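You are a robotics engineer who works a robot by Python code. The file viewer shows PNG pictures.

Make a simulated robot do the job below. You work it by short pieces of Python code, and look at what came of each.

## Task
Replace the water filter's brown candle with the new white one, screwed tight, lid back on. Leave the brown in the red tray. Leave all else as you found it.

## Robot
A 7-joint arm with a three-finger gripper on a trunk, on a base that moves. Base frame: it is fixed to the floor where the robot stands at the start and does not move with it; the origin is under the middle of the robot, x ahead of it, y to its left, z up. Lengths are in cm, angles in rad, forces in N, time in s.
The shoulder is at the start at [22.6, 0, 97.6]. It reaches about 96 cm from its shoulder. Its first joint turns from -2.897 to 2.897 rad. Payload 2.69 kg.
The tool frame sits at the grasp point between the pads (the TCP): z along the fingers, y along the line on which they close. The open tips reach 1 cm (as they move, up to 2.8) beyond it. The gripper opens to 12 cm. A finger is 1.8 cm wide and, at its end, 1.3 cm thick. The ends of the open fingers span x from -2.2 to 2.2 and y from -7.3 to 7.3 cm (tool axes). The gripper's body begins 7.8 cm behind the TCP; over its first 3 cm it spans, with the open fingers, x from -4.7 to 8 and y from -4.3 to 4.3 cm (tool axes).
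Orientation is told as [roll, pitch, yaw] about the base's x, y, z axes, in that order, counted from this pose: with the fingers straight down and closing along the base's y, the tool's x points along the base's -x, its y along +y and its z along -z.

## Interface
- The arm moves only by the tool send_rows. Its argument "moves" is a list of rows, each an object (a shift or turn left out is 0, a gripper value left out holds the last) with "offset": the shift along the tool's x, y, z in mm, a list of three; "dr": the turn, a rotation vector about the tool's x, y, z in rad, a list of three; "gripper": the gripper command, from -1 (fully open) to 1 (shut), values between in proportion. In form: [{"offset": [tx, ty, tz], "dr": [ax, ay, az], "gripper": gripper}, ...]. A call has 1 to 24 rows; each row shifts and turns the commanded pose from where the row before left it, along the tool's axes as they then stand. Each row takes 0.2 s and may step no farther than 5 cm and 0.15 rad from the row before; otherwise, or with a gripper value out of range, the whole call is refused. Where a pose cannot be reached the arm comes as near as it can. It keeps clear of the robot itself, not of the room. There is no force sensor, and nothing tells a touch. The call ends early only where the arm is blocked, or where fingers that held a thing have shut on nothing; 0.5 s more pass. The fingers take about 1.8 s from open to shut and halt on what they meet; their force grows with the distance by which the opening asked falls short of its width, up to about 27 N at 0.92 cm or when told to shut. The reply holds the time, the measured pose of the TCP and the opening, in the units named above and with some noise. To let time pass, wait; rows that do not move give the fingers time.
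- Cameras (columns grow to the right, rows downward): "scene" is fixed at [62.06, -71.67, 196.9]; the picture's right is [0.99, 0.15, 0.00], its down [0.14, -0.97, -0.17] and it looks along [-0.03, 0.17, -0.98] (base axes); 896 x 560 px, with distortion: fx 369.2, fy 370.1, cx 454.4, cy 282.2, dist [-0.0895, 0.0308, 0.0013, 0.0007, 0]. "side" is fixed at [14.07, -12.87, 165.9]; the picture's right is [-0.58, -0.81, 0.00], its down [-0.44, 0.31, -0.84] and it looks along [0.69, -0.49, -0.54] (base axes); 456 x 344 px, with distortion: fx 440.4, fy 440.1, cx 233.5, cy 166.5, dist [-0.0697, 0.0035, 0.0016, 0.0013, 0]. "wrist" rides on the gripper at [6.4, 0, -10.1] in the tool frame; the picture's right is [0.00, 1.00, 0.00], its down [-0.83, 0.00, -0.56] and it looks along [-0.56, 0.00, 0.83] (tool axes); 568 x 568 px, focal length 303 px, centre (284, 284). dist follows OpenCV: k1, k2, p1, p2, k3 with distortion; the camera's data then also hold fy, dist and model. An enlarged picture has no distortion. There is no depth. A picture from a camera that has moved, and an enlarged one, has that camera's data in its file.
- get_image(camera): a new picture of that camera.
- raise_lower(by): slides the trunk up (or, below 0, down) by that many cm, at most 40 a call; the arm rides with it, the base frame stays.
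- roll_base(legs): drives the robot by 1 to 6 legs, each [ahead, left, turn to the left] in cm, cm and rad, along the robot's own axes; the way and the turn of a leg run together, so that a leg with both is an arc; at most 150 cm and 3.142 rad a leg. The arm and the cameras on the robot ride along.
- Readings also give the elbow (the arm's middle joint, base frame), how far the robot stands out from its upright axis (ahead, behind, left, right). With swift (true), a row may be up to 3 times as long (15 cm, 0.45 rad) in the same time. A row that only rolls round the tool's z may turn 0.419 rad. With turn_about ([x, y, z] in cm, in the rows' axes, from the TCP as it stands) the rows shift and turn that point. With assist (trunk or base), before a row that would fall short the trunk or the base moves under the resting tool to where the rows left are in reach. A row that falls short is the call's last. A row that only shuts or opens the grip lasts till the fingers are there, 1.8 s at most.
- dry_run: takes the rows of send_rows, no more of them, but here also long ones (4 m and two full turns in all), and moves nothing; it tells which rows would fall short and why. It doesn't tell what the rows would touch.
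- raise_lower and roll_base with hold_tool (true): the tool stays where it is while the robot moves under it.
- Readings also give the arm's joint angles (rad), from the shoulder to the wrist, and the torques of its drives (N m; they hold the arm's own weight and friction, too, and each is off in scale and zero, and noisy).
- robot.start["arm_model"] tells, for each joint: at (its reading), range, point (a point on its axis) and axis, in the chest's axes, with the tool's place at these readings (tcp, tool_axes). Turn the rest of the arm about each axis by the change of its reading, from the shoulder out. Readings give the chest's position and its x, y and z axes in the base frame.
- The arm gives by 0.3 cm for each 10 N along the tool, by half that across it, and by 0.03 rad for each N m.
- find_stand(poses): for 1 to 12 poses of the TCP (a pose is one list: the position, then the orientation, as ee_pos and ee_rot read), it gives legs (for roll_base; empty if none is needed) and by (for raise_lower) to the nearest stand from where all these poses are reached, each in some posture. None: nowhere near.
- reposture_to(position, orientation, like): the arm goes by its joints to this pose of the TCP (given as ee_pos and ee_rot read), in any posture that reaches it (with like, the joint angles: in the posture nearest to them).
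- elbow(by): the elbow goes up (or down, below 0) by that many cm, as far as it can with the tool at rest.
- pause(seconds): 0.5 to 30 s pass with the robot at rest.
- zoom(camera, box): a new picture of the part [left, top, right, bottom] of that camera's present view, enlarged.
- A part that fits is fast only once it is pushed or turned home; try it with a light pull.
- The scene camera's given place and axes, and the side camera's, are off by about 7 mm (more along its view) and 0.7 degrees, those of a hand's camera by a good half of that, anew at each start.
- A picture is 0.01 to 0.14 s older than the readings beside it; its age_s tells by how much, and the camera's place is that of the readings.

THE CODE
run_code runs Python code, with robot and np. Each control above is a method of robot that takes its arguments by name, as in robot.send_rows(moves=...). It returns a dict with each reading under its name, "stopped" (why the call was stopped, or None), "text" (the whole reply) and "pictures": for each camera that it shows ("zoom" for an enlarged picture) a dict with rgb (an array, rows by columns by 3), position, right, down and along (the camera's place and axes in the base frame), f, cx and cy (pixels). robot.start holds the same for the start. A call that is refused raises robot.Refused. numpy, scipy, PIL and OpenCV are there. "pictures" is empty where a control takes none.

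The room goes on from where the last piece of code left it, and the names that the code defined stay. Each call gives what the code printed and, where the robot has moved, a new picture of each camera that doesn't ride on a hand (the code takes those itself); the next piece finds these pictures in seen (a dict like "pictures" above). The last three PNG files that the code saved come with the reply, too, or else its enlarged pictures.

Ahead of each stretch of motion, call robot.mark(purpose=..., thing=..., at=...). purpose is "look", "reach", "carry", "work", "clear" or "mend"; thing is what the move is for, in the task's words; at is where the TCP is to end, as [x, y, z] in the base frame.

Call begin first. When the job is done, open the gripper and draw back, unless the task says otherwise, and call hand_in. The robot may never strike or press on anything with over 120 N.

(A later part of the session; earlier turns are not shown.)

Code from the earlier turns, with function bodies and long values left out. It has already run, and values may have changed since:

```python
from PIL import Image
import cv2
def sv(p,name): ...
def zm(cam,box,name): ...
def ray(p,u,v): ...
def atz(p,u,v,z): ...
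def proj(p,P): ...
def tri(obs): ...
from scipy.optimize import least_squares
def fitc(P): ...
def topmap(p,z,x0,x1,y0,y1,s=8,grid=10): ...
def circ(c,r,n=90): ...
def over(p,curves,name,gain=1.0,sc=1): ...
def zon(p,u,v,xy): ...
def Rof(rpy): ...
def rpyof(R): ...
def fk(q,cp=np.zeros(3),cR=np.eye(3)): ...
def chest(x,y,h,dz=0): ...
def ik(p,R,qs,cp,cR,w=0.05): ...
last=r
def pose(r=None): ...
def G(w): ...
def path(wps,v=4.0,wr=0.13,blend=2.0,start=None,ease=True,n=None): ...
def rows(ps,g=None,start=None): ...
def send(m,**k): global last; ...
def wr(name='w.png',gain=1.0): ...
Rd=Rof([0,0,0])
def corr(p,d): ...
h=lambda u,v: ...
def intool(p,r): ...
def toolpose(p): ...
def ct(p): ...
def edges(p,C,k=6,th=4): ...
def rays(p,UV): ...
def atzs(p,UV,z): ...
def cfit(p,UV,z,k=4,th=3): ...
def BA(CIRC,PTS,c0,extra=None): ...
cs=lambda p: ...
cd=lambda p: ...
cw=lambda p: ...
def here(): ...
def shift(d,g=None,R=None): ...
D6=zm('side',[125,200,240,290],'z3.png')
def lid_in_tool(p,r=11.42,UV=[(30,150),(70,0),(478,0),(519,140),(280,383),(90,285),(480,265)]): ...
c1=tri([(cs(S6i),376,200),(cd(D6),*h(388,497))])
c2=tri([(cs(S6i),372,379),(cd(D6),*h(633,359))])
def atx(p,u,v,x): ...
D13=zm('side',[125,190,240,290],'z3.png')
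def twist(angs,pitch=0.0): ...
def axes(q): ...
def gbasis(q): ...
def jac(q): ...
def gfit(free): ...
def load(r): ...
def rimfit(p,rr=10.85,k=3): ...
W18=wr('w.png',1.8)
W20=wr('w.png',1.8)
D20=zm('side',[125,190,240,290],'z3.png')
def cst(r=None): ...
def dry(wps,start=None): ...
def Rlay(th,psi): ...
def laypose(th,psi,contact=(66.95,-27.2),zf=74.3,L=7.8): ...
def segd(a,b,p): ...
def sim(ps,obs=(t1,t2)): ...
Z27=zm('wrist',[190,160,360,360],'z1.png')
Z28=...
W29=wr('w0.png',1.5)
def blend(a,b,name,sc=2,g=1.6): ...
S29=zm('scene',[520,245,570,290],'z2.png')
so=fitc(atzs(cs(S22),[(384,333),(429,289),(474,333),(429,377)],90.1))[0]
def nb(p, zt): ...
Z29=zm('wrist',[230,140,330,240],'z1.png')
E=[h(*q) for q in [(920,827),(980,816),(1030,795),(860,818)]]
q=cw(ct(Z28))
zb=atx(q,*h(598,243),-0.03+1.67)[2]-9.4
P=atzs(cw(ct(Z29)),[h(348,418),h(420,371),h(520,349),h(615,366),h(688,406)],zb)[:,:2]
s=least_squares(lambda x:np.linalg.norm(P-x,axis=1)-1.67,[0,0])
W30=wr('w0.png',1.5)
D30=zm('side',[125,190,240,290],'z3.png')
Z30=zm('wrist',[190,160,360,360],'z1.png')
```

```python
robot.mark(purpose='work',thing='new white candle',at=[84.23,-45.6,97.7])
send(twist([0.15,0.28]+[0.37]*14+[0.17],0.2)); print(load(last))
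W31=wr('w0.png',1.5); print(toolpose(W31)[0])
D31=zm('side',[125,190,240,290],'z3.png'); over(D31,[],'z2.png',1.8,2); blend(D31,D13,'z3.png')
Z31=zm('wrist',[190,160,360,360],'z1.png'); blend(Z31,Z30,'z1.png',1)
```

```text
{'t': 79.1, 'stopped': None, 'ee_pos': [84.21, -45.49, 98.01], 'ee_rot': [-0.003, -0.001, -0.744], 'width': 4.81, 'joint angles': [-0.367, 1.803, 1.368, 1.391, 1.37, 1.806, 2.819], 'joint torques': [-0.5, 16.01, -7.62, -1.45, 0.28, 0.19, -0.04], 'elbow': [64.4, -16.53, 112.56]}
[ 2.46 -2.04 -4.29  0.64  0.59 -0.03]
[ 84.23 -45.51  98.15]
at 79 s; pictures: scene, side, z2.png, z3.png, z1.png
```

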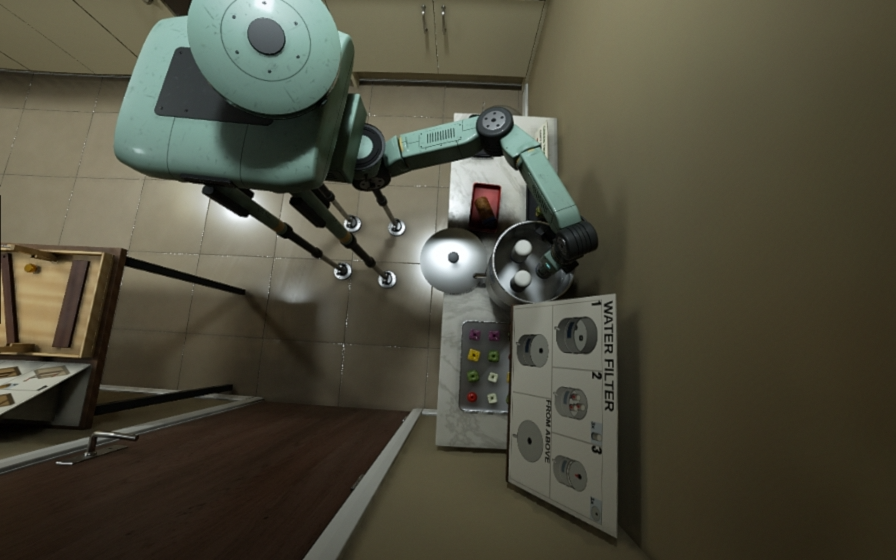

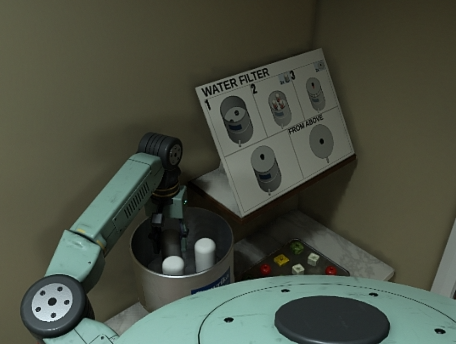

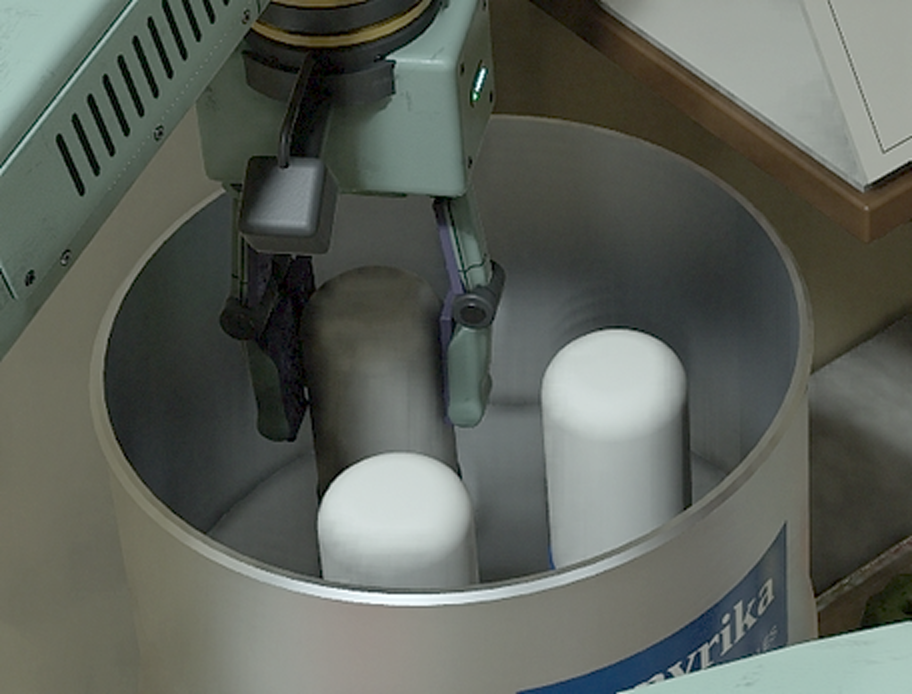

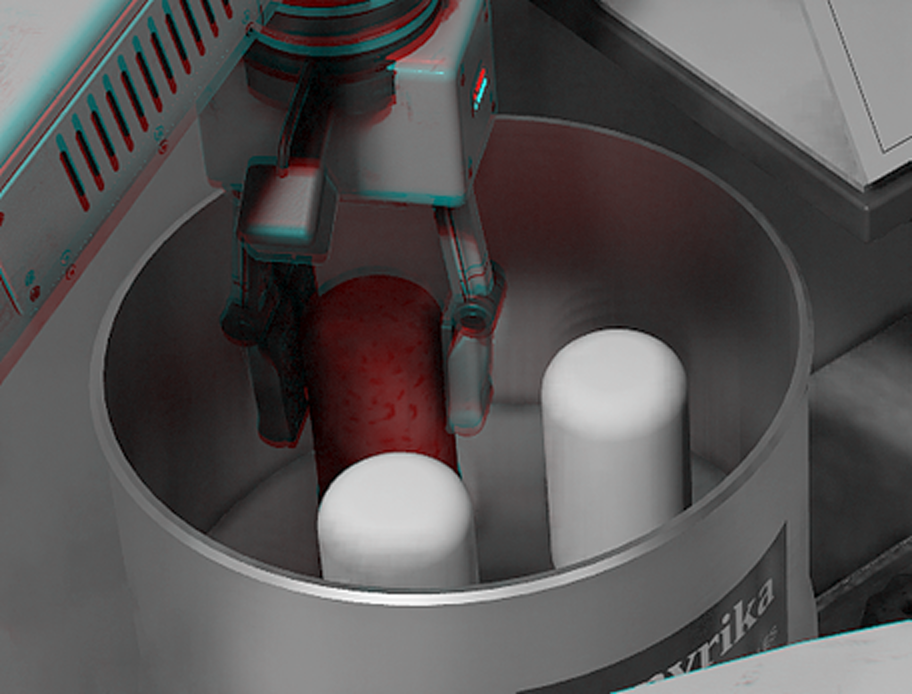

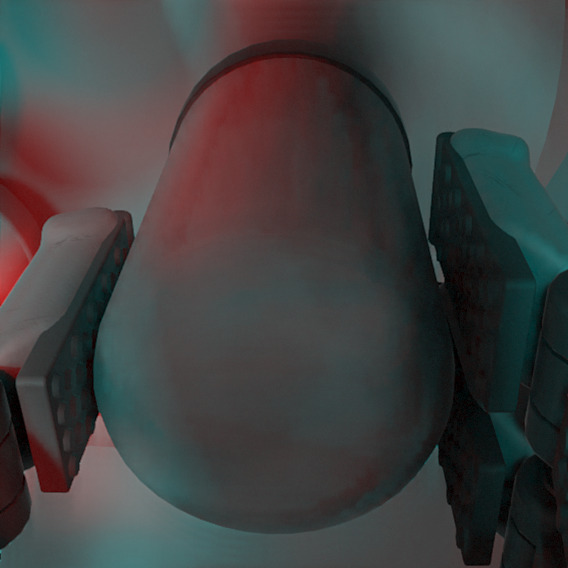

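```python
back=[-0.25]+[-0.41]*13+[-0.2]
send([{'gripper':G(5.75)}]+twist(back,0.2)+[{'gripper':1}])
send(twist([0.2]+[0.386]*14+[0.176],0.25)); print(load(last))
W32=wr('w0.png',1.5); print(toolpose(W32)[0])
D32=zm('side',[125,190,240,290],'z3.png'); over(D32,[],'z2.png',1.8,2); blend(D32,D13,'z3.png')
```

```text
{'t': 83.9, 'stopped': None, 'ee_pos': [84.22, -45.49, 98.02], 'ee_rot': [0.001, 0.003, -1.256], 'width': 4.81, 'joint angles': [-0.382, 2.037, 1.648, 1.393, 1.101, 1.587, -2.878], 'joint torques': [-0.27, 16.54, -8.49, -2.66, -0.38, 0.46, 0.02], 'elbow': [61.69, -17.13, 119.74]}
{'t': 87.5, 'stopped': None, 'ee_pos': [84.27, -45.54, 97.79], 'ee_rot': [0.001, 0.001, -0.753], 'width': 4.81, 'joint angles': [-0.361, 1.773, 1.342, 1.396, 1.405, 1.829, 2.819], 'joint torques': [0.68, 15.84, -7.77, -0.7, -0.31, 0.11, -0.05], 'elbow': [64.85, -16.54, 111.46]}
[ 1.13 -3.78 -4.33  0.7   0.77 -0.01]
[ 84.14 -45.5   97.9 ]
at 87 s; pictures: scene, side, w0.png, z2.png, z3.png
```

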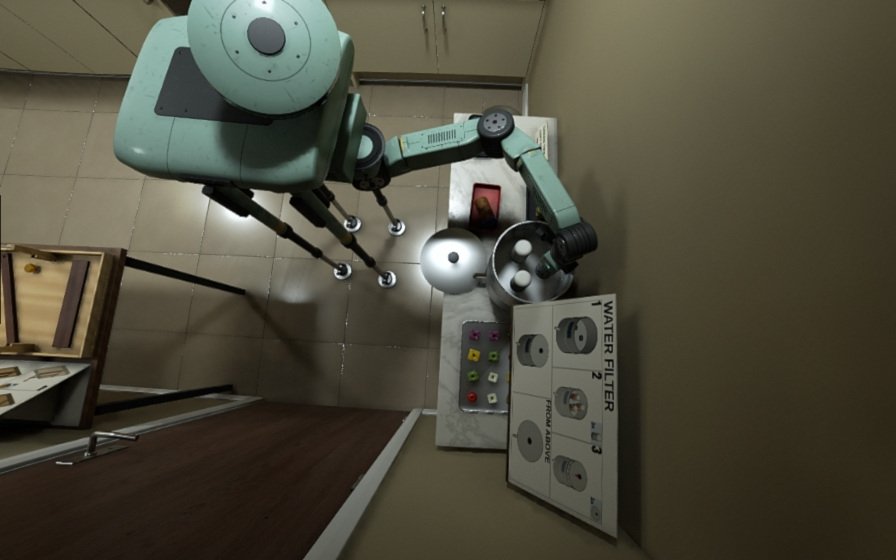

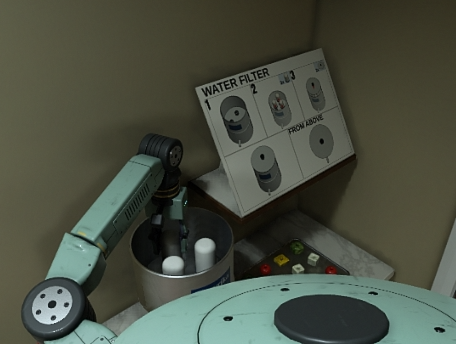

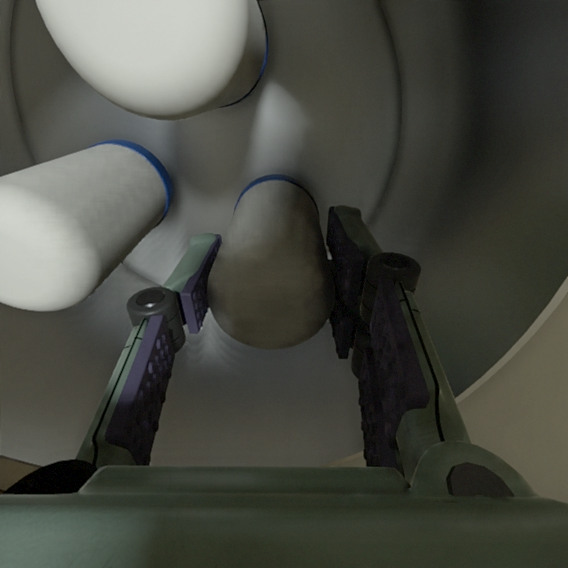

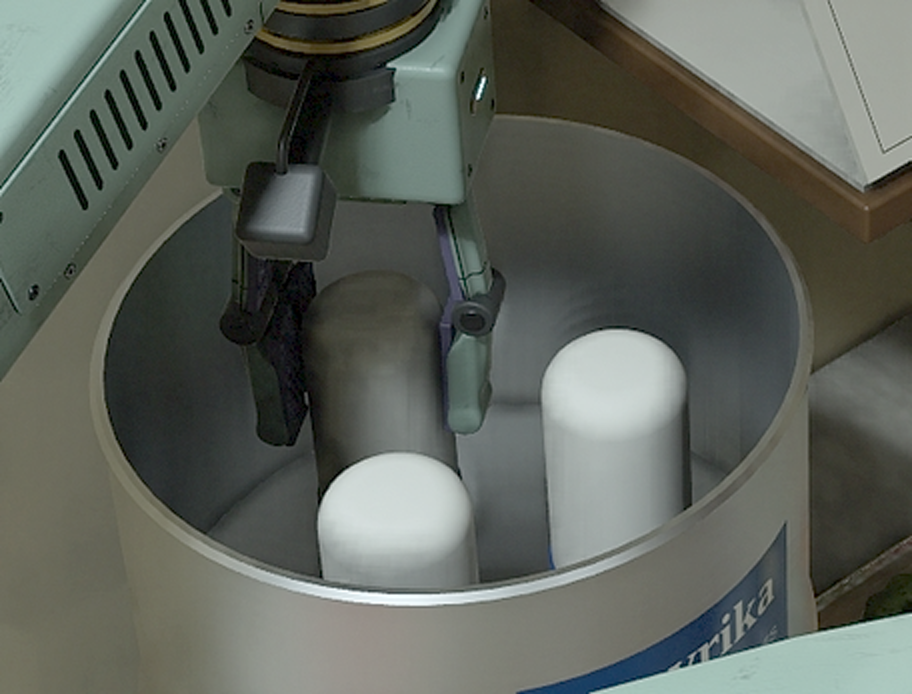

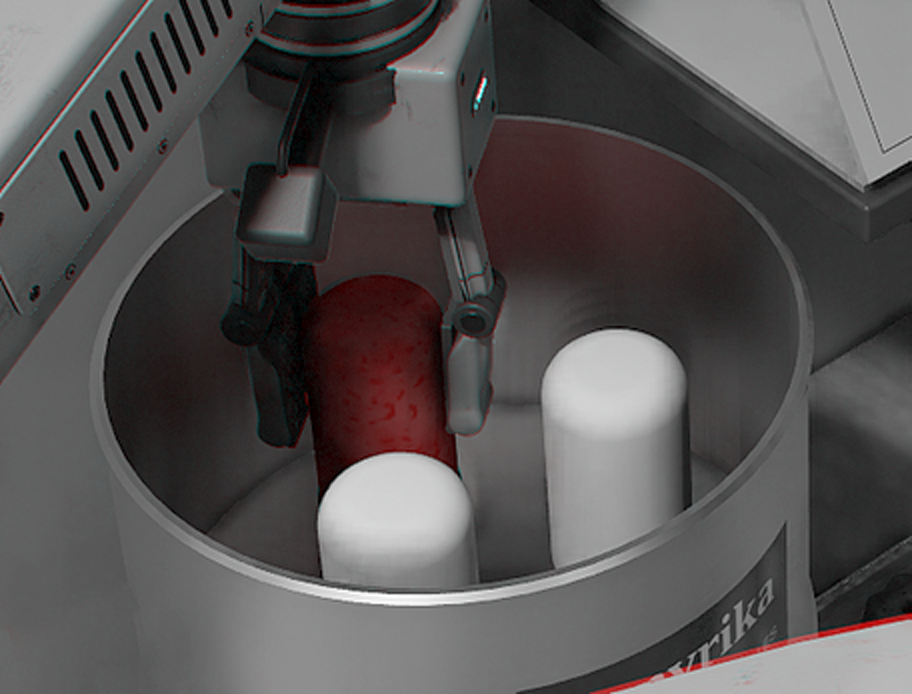

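```python
send([{'gripper':G(5.75)}]+twist(back,0.1)+[{'gripper':1}]); print(load(last))
send(twist([0.2]+[0.39]*12+[0.3,0.2,0.15,0.1,0.08],0.2)); print(load(last))
W33=wr('w0.png',1.5); print(toolpose(W33)[0])
D33=zm('side',[125,190,240,290],'z3.png'); over(D33,[],'z2.png',1.8,2); blend(D33,D13,'z3.png')
Z33=zm('wrist',[190,160,360,360],'z1.png'); over(Z33,[],'z1.png',2)
```

```text
{'t': 92.3, 'stopped': None, 'ee_pos': [84.28, -45.66, 97.73], 'ee_rot': [0.001, 0.003, -1.259], 'width': 4.81, 'joint angles': [-0.382, 2.014, 1.625, 1.395, 1.126, 1.6, -2.887], 'joint torques': [-0.48, 17.49, -9.06, -2.77, -0.27, 0.37, -0.09], 'elbow': [62.24, -17.01, 118.97]}
[-1.83 -0.73  0.17  0.22  0.15  0.03]
{'t': 96.3, 'stopped': None, 'ee_pos': [84.23, -45.67, 97.47], 'ee_rot': [-0.001, 0.0, -0.691], 'width': 4.81, 'joint angles': [-0.372, 1.813, 1.389, 1.4, 1.36, 1.785, 2.763], 'joint torques': [-0.21, 18.16, -9.75, -1.25, -0.19, 0.53, -0.08], 'elbow': [64.27, -16.58, 112.64]}
[-0.49 -1.57  1.1   0.59  0.48  0.02]
[ 84.2  -45.53  97.66]
at 96 s; pictures: scene, side, z2.png, z3.png, z1.png
```

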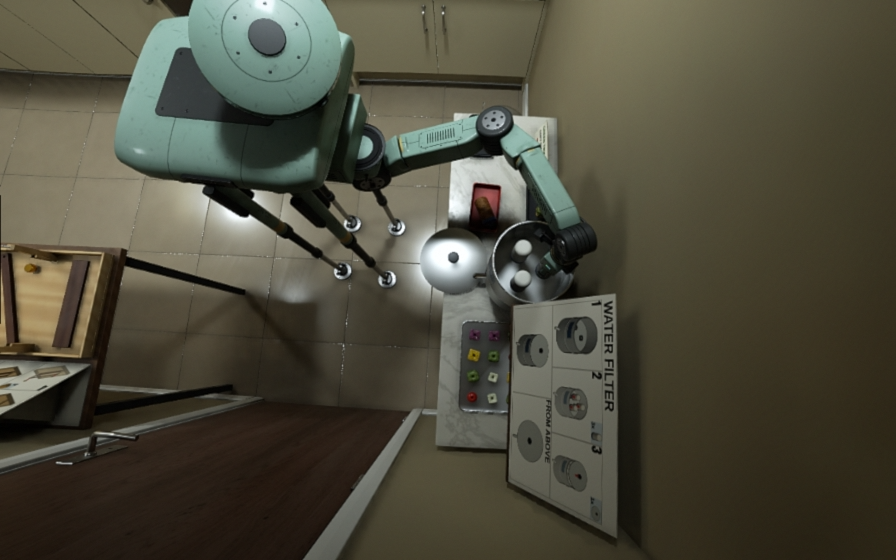

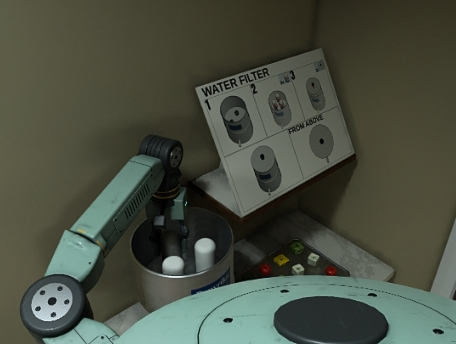

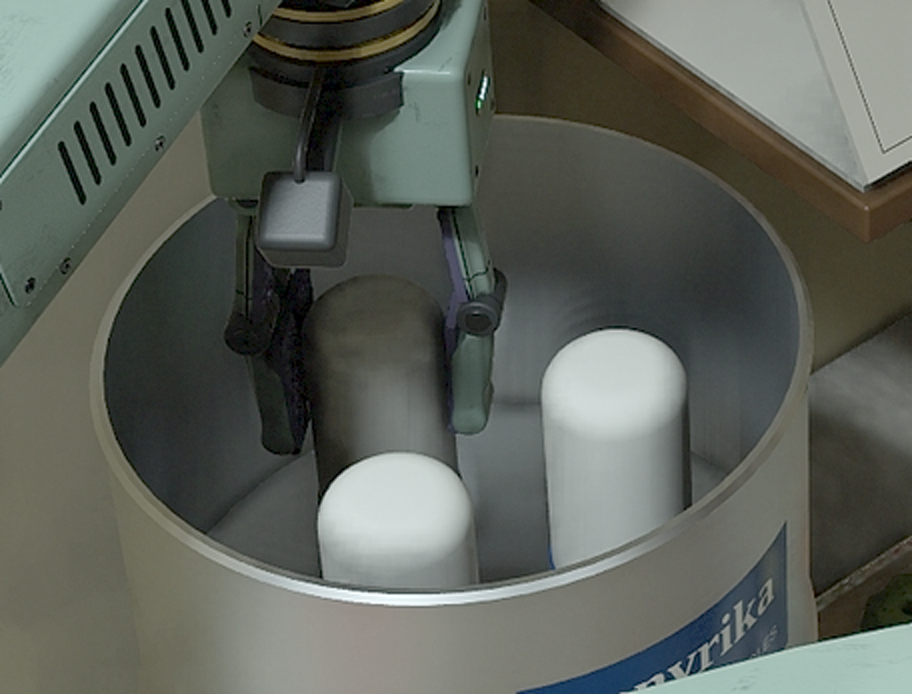

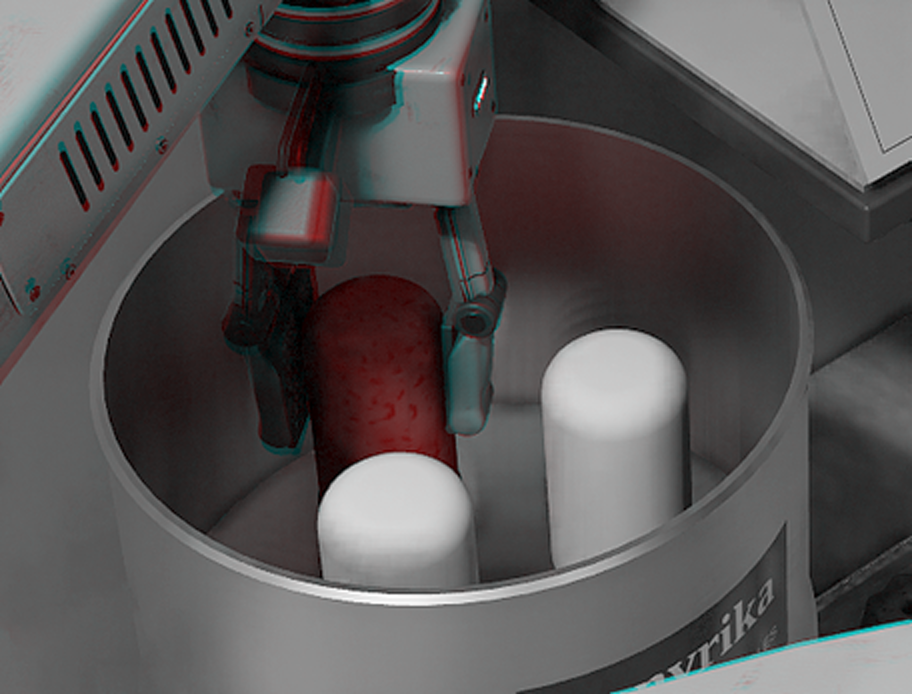

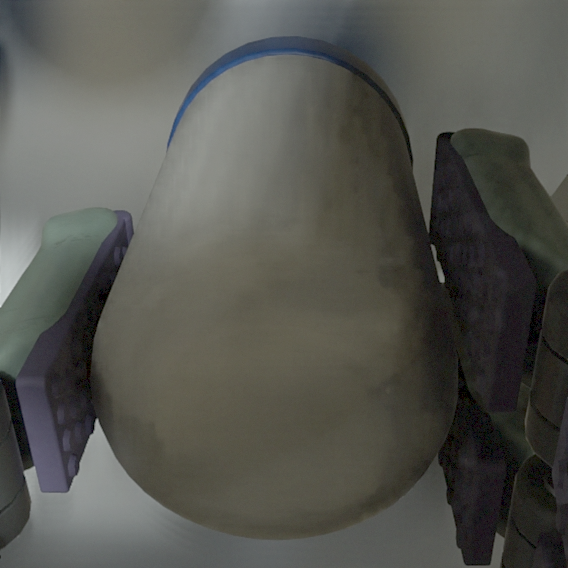

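```python
send([{'gripper':G(5.75)}]+twist([-0.25]+[-0.41]*5+[-0.2],0.1)+[{'gripper':1}]); print(load(last))
tot=0
for i in range(6):
    send(twist([0.14,0.14,0.08],0.25)); tot+=0.36; tq=last['joint torques'][6]+0.06; print('turned',round(tot,2),'torque',round(tq,2))
    if abs(tq)>0.2 or last['stopped']: break
W34=wr('w0.png',1.5); print(toolpose(W34)[0])
D34=zm('side',[125,190,240,290],'z3.png'); blend(D34,D33,'z3.png')
Z34=zm('wrist',[230,140,330,240],'z1.png'); over(Z34,[],'z1.png',2)
```

```text
{'t': 99.6, 'stopped': None, 'ee_pos': [84.15, -45.7, 97.78], 'ee_rot': [-0.002, -0.002, 1.815], 'width': 4.81, 'joint angles': [-0.384, 1.974, 1.576, 1.396, 1.175, 1.637, 0.307], 'joint torques': [-0.57, 17.48, -9.07, -2.67, -0.34, 0.4, 0.05], 'elbow': [62.78, -16.76, 117.8]}
[-0.43 -0.81  0.43  0.25  0.54 -0.11]
{'t': 100.6, 'stopped': None, 'ee_pos': [84.14, -45.7, 97.77], 'ee_rot': [-0.002, -0.002, 1.46], 'width': 4.81, 'joint angles': [-0.384, 1.944, 1.541, 1.398, 1.21, 1.662, 0.649], 'joint torques': [-0.36, 16.61, -8.81, -2.16, -0.23, 0.4, 0.0], 'elbow': [62.76, -16.53, 116.94]}
turned 0.36 torque 0.06
{'t': 101.5, 'stopped': None, 'ee_pos': [84.13, -45.69, 97.75], 'ee_rot': [0.001, -0.003, 1.1], 'width': 4.81, 'joint angles': [-0.384, 1.916, 1.51, 1.398, 1.241, 1.688, 1.002], 'joint torques': [-1.23, 16.69, -8.57, -2.29, 0.14, 0.13, 0.04], 'elbow': [63.54, -16.38, 115.81]}
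turned 0.72 torque 0.1
{'t': 102.4, 'stopped': None, 'ee_pos': [84.12, -45.68, 97.74], 'ee_rot': [0.001, -0.002, 0.733], 'width': 4.81, 'joint angles': [-0.382, 1.89, 1.478, 1.4, 1.271, 1.71, 1.36], 'joint torques': [-0.9, 16.29, -8.56, -1.99, 0.15, 0.22, -0.05], 'elbow': [63.75, -16.63, 115.19]}
turned 1.08 torque 0.01
{'t': 103.3, 'stopped': None, 'ee_pos': [84.12, -45.68, 97.73], 'ee_rot': [-0.001, 0.001, 0.383], 'width': 4.81, 'joint angles': [-0.379, 1.868, 1.454, 1.398, 1.295, 1.733, 1.703], 'joint torques': [-0.71, 17.36, -8.78, -1.5, 0.1, 0.03, 0.36], 'elbow': [63.88, -16.41, 114.39]}
turned 1.44 torque 0.42
[ 84.18 -45.66  97.58]
at 103 s; pictures: scene, side, w0.png, z3.png, z1.png
```

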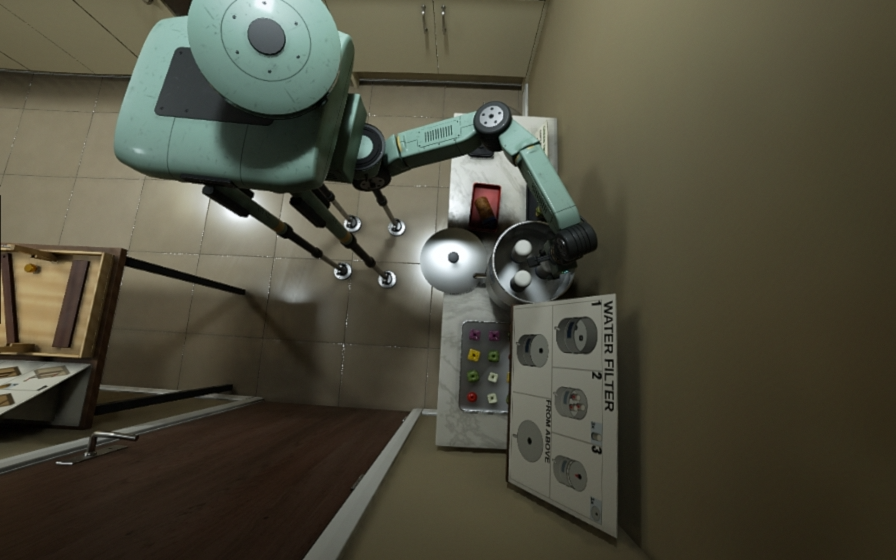

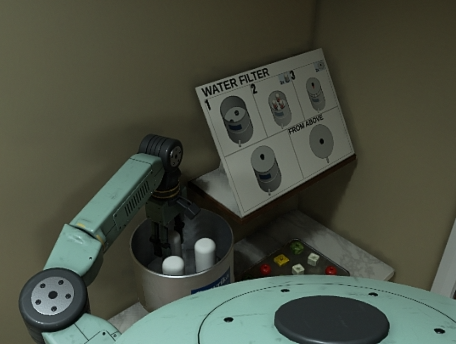

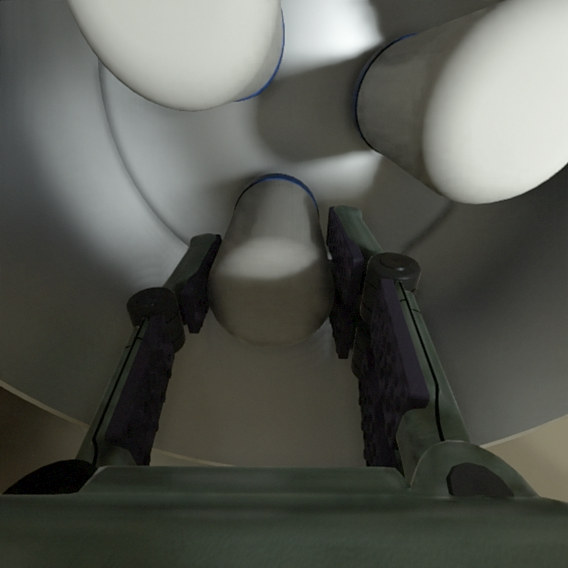

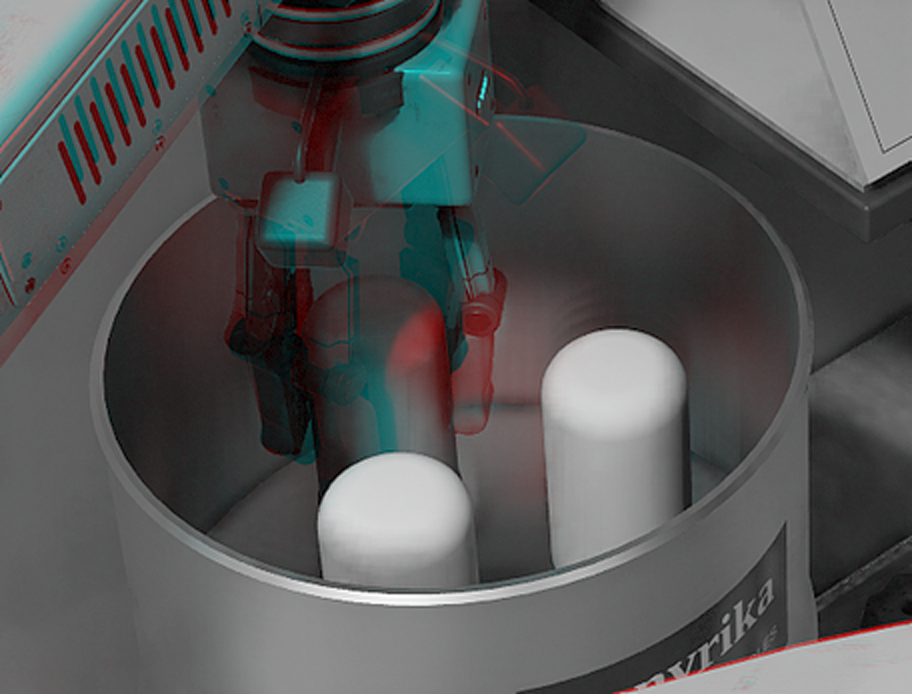

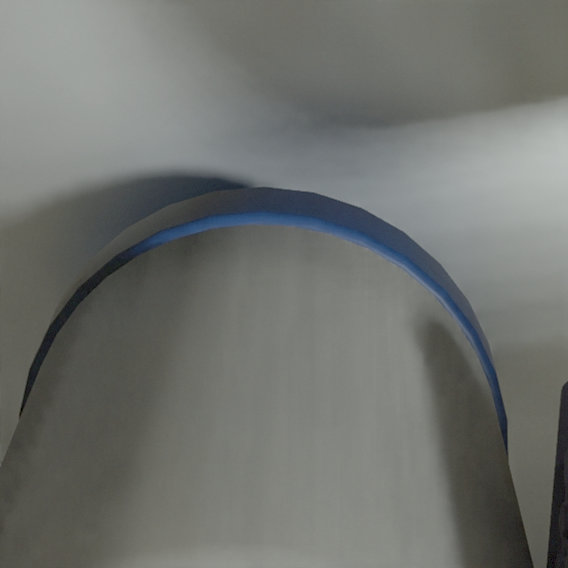

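```python
def facets(p):
    q=cw(ct(p)); a=np.linspace(-1.0,1.0,241); C=np.c_[2.42*np.cos(a),2.42*np.sin(a)+0.03,np.full(len(a),7.3)]
    E=edges(q,C,9,1.5); P=atzs(q,E,7.3)[:,:2]; ang=np.arctan2(P[:,1],P[:,0]); rr=np.linalg.norm(P,axis=1); return ang,rr
send(twist([0.08,0.07],0.2)); print('torque',last['joint torques'][6]+0.06)
D35=zm('side',[125,190,240,290],'z3.png'); blend(D35,D33,'z3.png')
Z35=zm('wrist',[230,140,330,240],'z1.png')
im=np.vstack([cv2.resize((((p['rgb'][160:400]/255.)**0.5)*255).astype(np.uint8),None,fx=2.5,fy=2.5,interpolation=cv2.INTER_CUBIC) for p in (Z34,Z35)]); Image.fromarray(im).save('z1.png')
```

```text
{'t': 104.1, 'stopped': None, 'ee_pos': [84.12, -45.67, 97.73], 'ee_rot': [0.001, -0.002, 0.231], 'width': 4.81, 'joint angles': [-0.379, 1.859, 1.443, 1.398, 1.306, 1.74, 1.852], 'joint torques': [-0.68, 16.77, -8.83, -1.99, 0.22, 0.36, 0.35], 'elbow': [63.71, -16.59, 113.78]}
torque 0.41
at 104 s; pictures: scene, side, z3.png, z1.png
```

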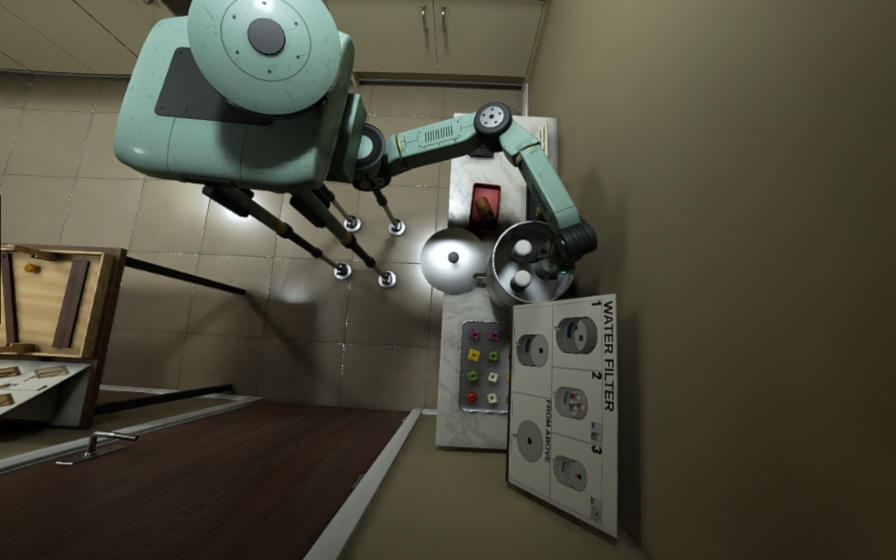

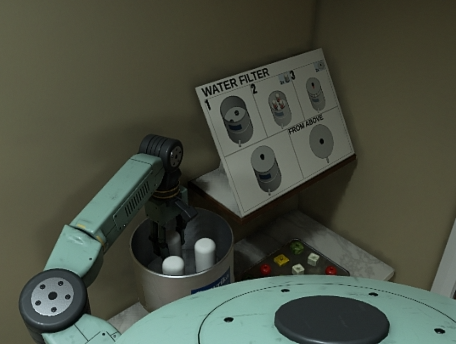

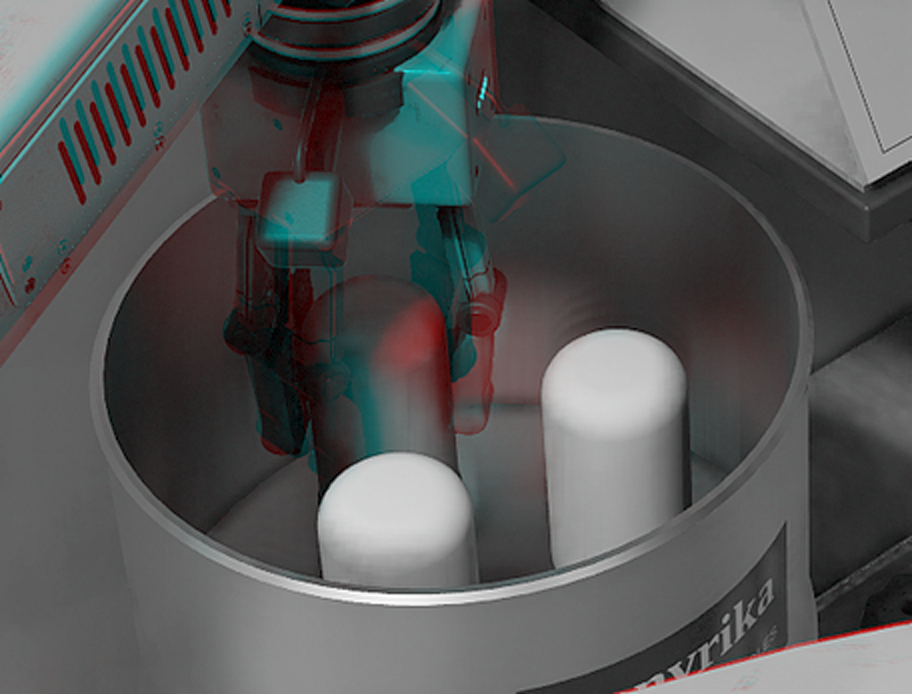

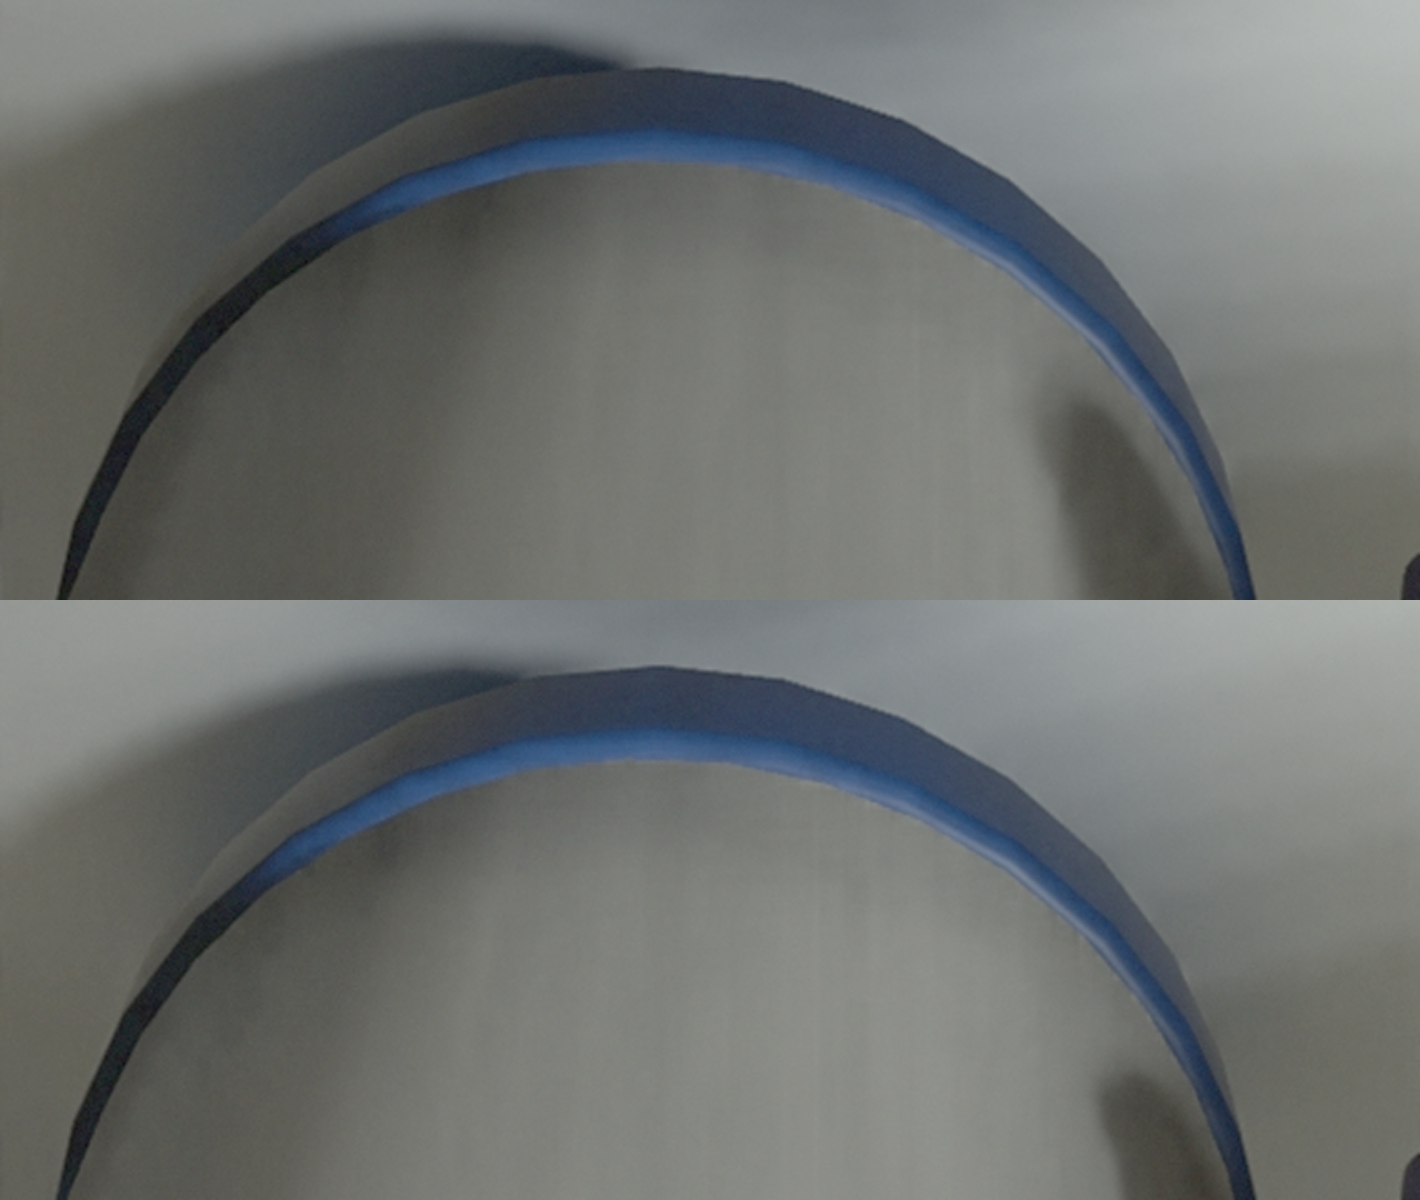

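```python
Zs=[Z35]
for i in range(3):
    send(twist([0.07,0.06],0.2)); tq=last['joint torques'][6]+0.06; print('torque',tq)
    Zs.append(zm('wrist',[230,140,330,240],'z1.png'))
    if tq>0.62 or last['stopped']: break
D36=zm('side',[125,190,240,290],'z3.png'); blend(D36,D33,'z3.png')
im=np.vstack([cv2.resize((((p['rgb'][170:330]/255.)**0.5)*255).astype(np.uint8),None,fx=2.5,fy=2.5,interpolation=cv2.INTER_CUBIC) for p in Zs]); Image.fromarray(im).save('z1.png')
```

```text
{'t': 104.7, 'stopped': None, 'ee_pos': [84.28, -45.63, 97.67], 'ee_rot': [0.002, -0.005, 0.13], 'width': 4.81, 'joint angles': [-0.379, 1.854, 1.436, 1.4, 1.316, 1.745, 1.951], 'joint torques': [-0.22, 16.5, -8.53, -0.36, -0.47, 0.68, 1.25], 'elbow': [64.03, -16.91, 114.1]}
torque 1.31
at 105 s; pictures: scene, side, z3.png, z1.png
```

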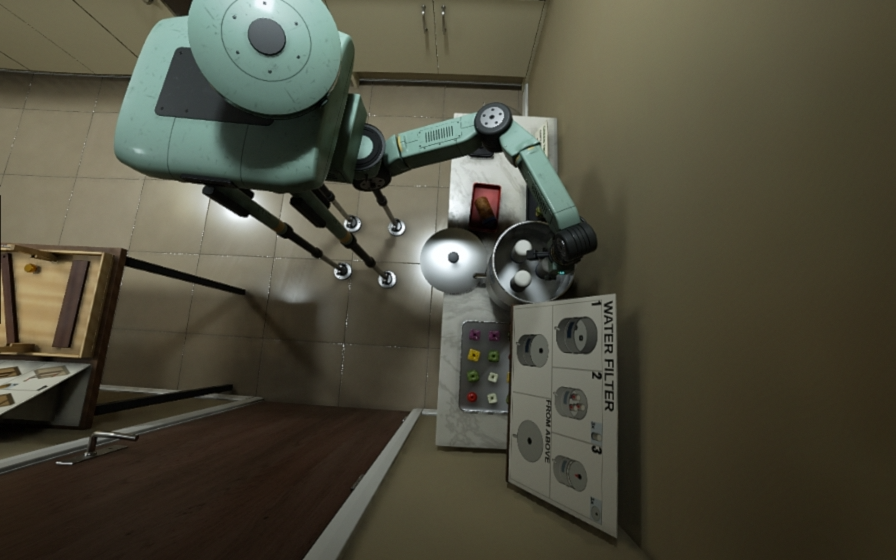

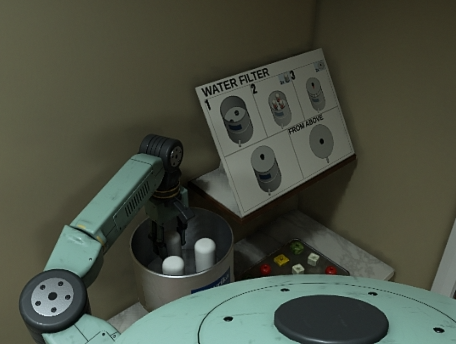

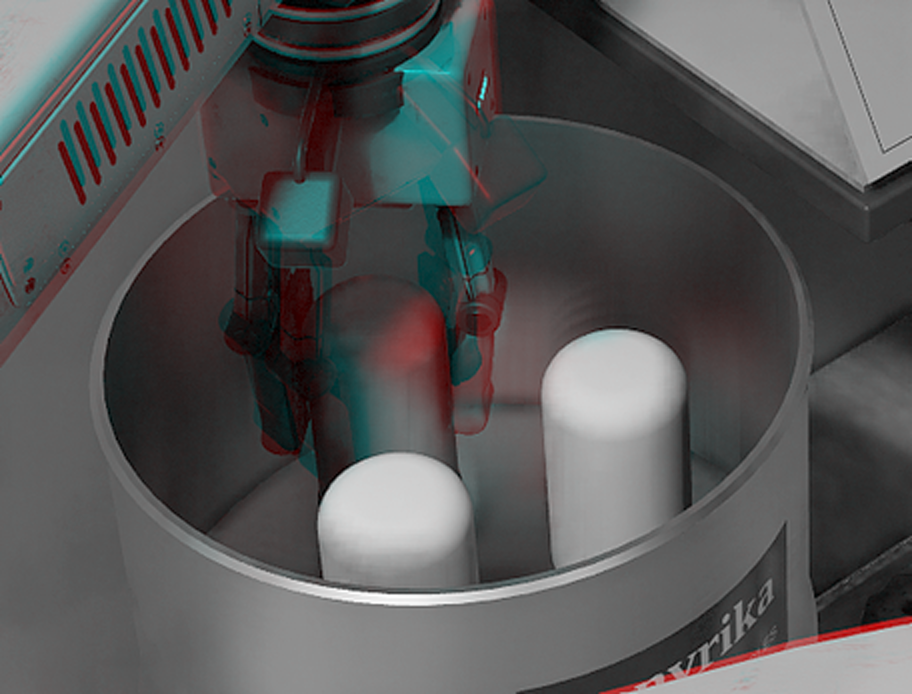

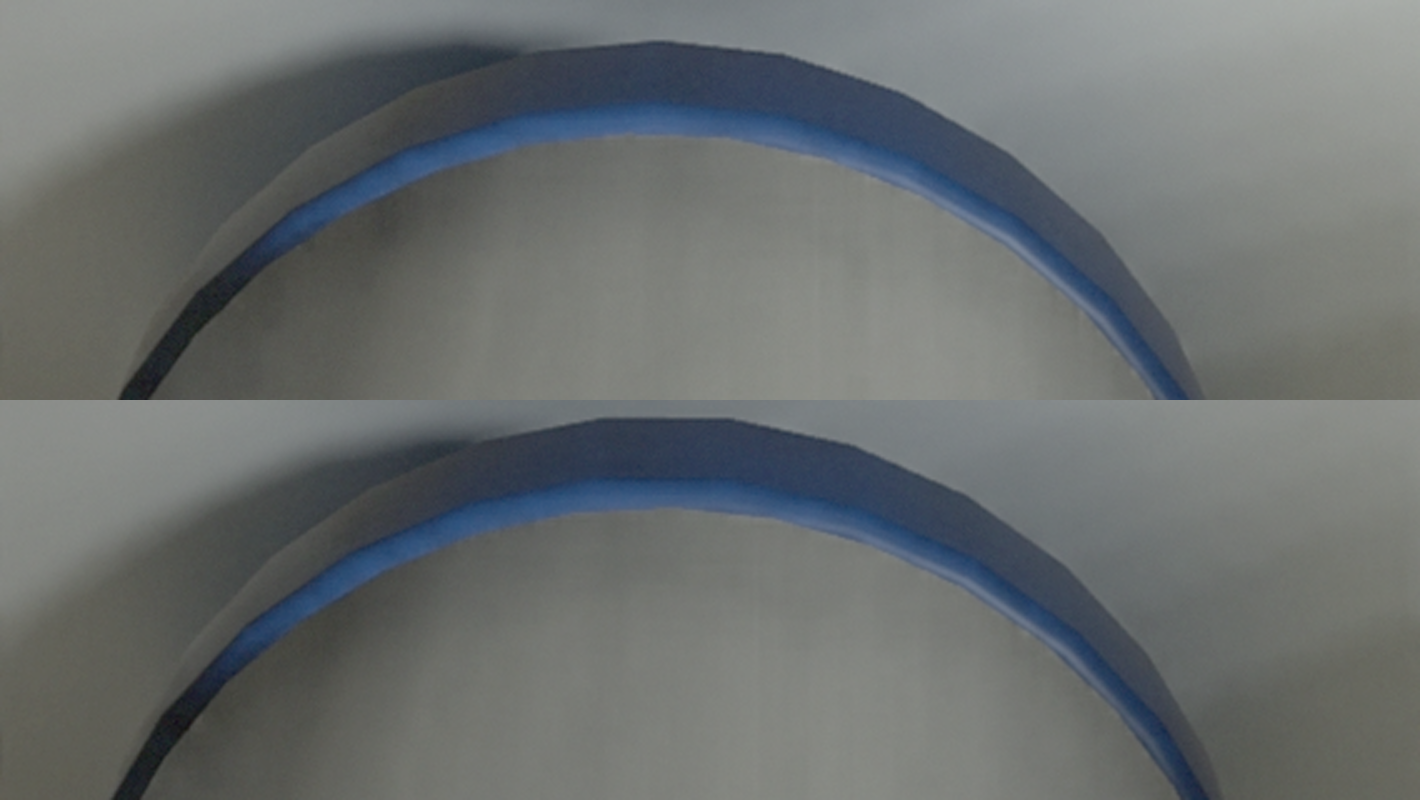

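```python
st=(np.array([84.15,-45.66,97.62]),Rof([0.001,-0.001,0.096]))
ps=path([([84.15,-45.66,104],st[1]),([81,-45.3,107.5],Rof([0,0,0.08])),([58.5,-42.9,107],Rd),([56.65,-42.55,88],Rd),([56.65,-42.55,82],Rd)],v=4.2,blend=1.8,start=st)
ps+=[(np.array([56.65,-42.55,z]),Rd) for z in (80.5,79.6)]
print(np.array([p for p,_ in ps]))
m=rows(ps,[None]*3+[G(6.3)]*(len(ps)-3),start=st); d=robot.dry_run(moves=m)['text']; print(d)
if d.startswith('every'):
    robot.mark(purpose='clear',thing='new white candle',at=[84.15,-45.66,104])
    send([{'gripper':G(5.9)}])
    Z37=zm('wrist',[190,160,360,360],'z0.png')
    robot.mark(purpose='reach',thing="water filter's lid",at=[56.65,-42.55,79.2])
    send(m)
    W38=wr('w.png',1.8); print(toolpose(W38)[0],lid_in_tool(W38))
    S38=zm('scene',[485,215,585,310],'z2.png'); over(S38,[],'z2.png',1.8)
    D38=zm('side',[125,200,240,290],'z3.png'); blend(D38,D6,'z3.png')
```

```text
[[ 84.15 -45.66  99.78]
 [ 83.76 -45.62 103.55]
 [ 81.63 -45.37 106.45]
 [ 78.18 -45.   107.4 ]
 [ 74.3  -44.59 107.35]
 [ 70.4  -44.17 107.26]
 [ 66.5  -43.75 107.18]
 [ 62.61 -43.34 107.08]
 [ 59.26 -42.98 106.4 ]
 [ 58.15 -42.83 103.29]
 [ 57.76 -42.76  99.4 ]
 [ 57.38 -42.69  95.49]
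 [ 57.   -42.62  91.59]
 [ 56.71 -42.56  87.68]
 [ 56.65 -42.55  83.76]
 [ 56.65 -42.55  82.  ]
 [ 56.65 -42.55  80.5 ]
 [ 56.65 -42.55  79.6 ]]
every row is in reach
{'t': 105.5, 'stopped': None, 'ee_pos': [84.24, -45.5, 97.54], 'ee_rot': [0.0, 0.002, 0.094], 'width': 5.83, 'joint angles': [-0.379, 1.85, 1.435, 1.4, 1.312, 1.749, 1.99], 'joint torques': [-0.68, 17.8, -9.65, -2.45, 0.16, 0.16, 0.0], 'elbow': [63.93, -16.4, 113.78]}
{'t': 109.5, 'stopped': None, 'ee_pos': [56.47, -42.51, 79.76], 'ee_rot': [0.003, 0.004, 0.003], 'width': 6.23, 'joint angles': [-0.654, 1.744, 1.646, 2.463, 1.515, 1.391, 1.347], 'joint torques': [-1.61, 11.21, -7.78, -0.63, 0.2, 0.0, -0.12], 'elbow': [60.81, -7.18, 109.47]}
[ 56.41 -42.45  79.69] ([-0.16, -0.092, 4.792, -0.006, -0.004], np.float64(0.014641186975899287))
at 110 s; pictures: scene, side, w.png, z2.png, z3.png
```

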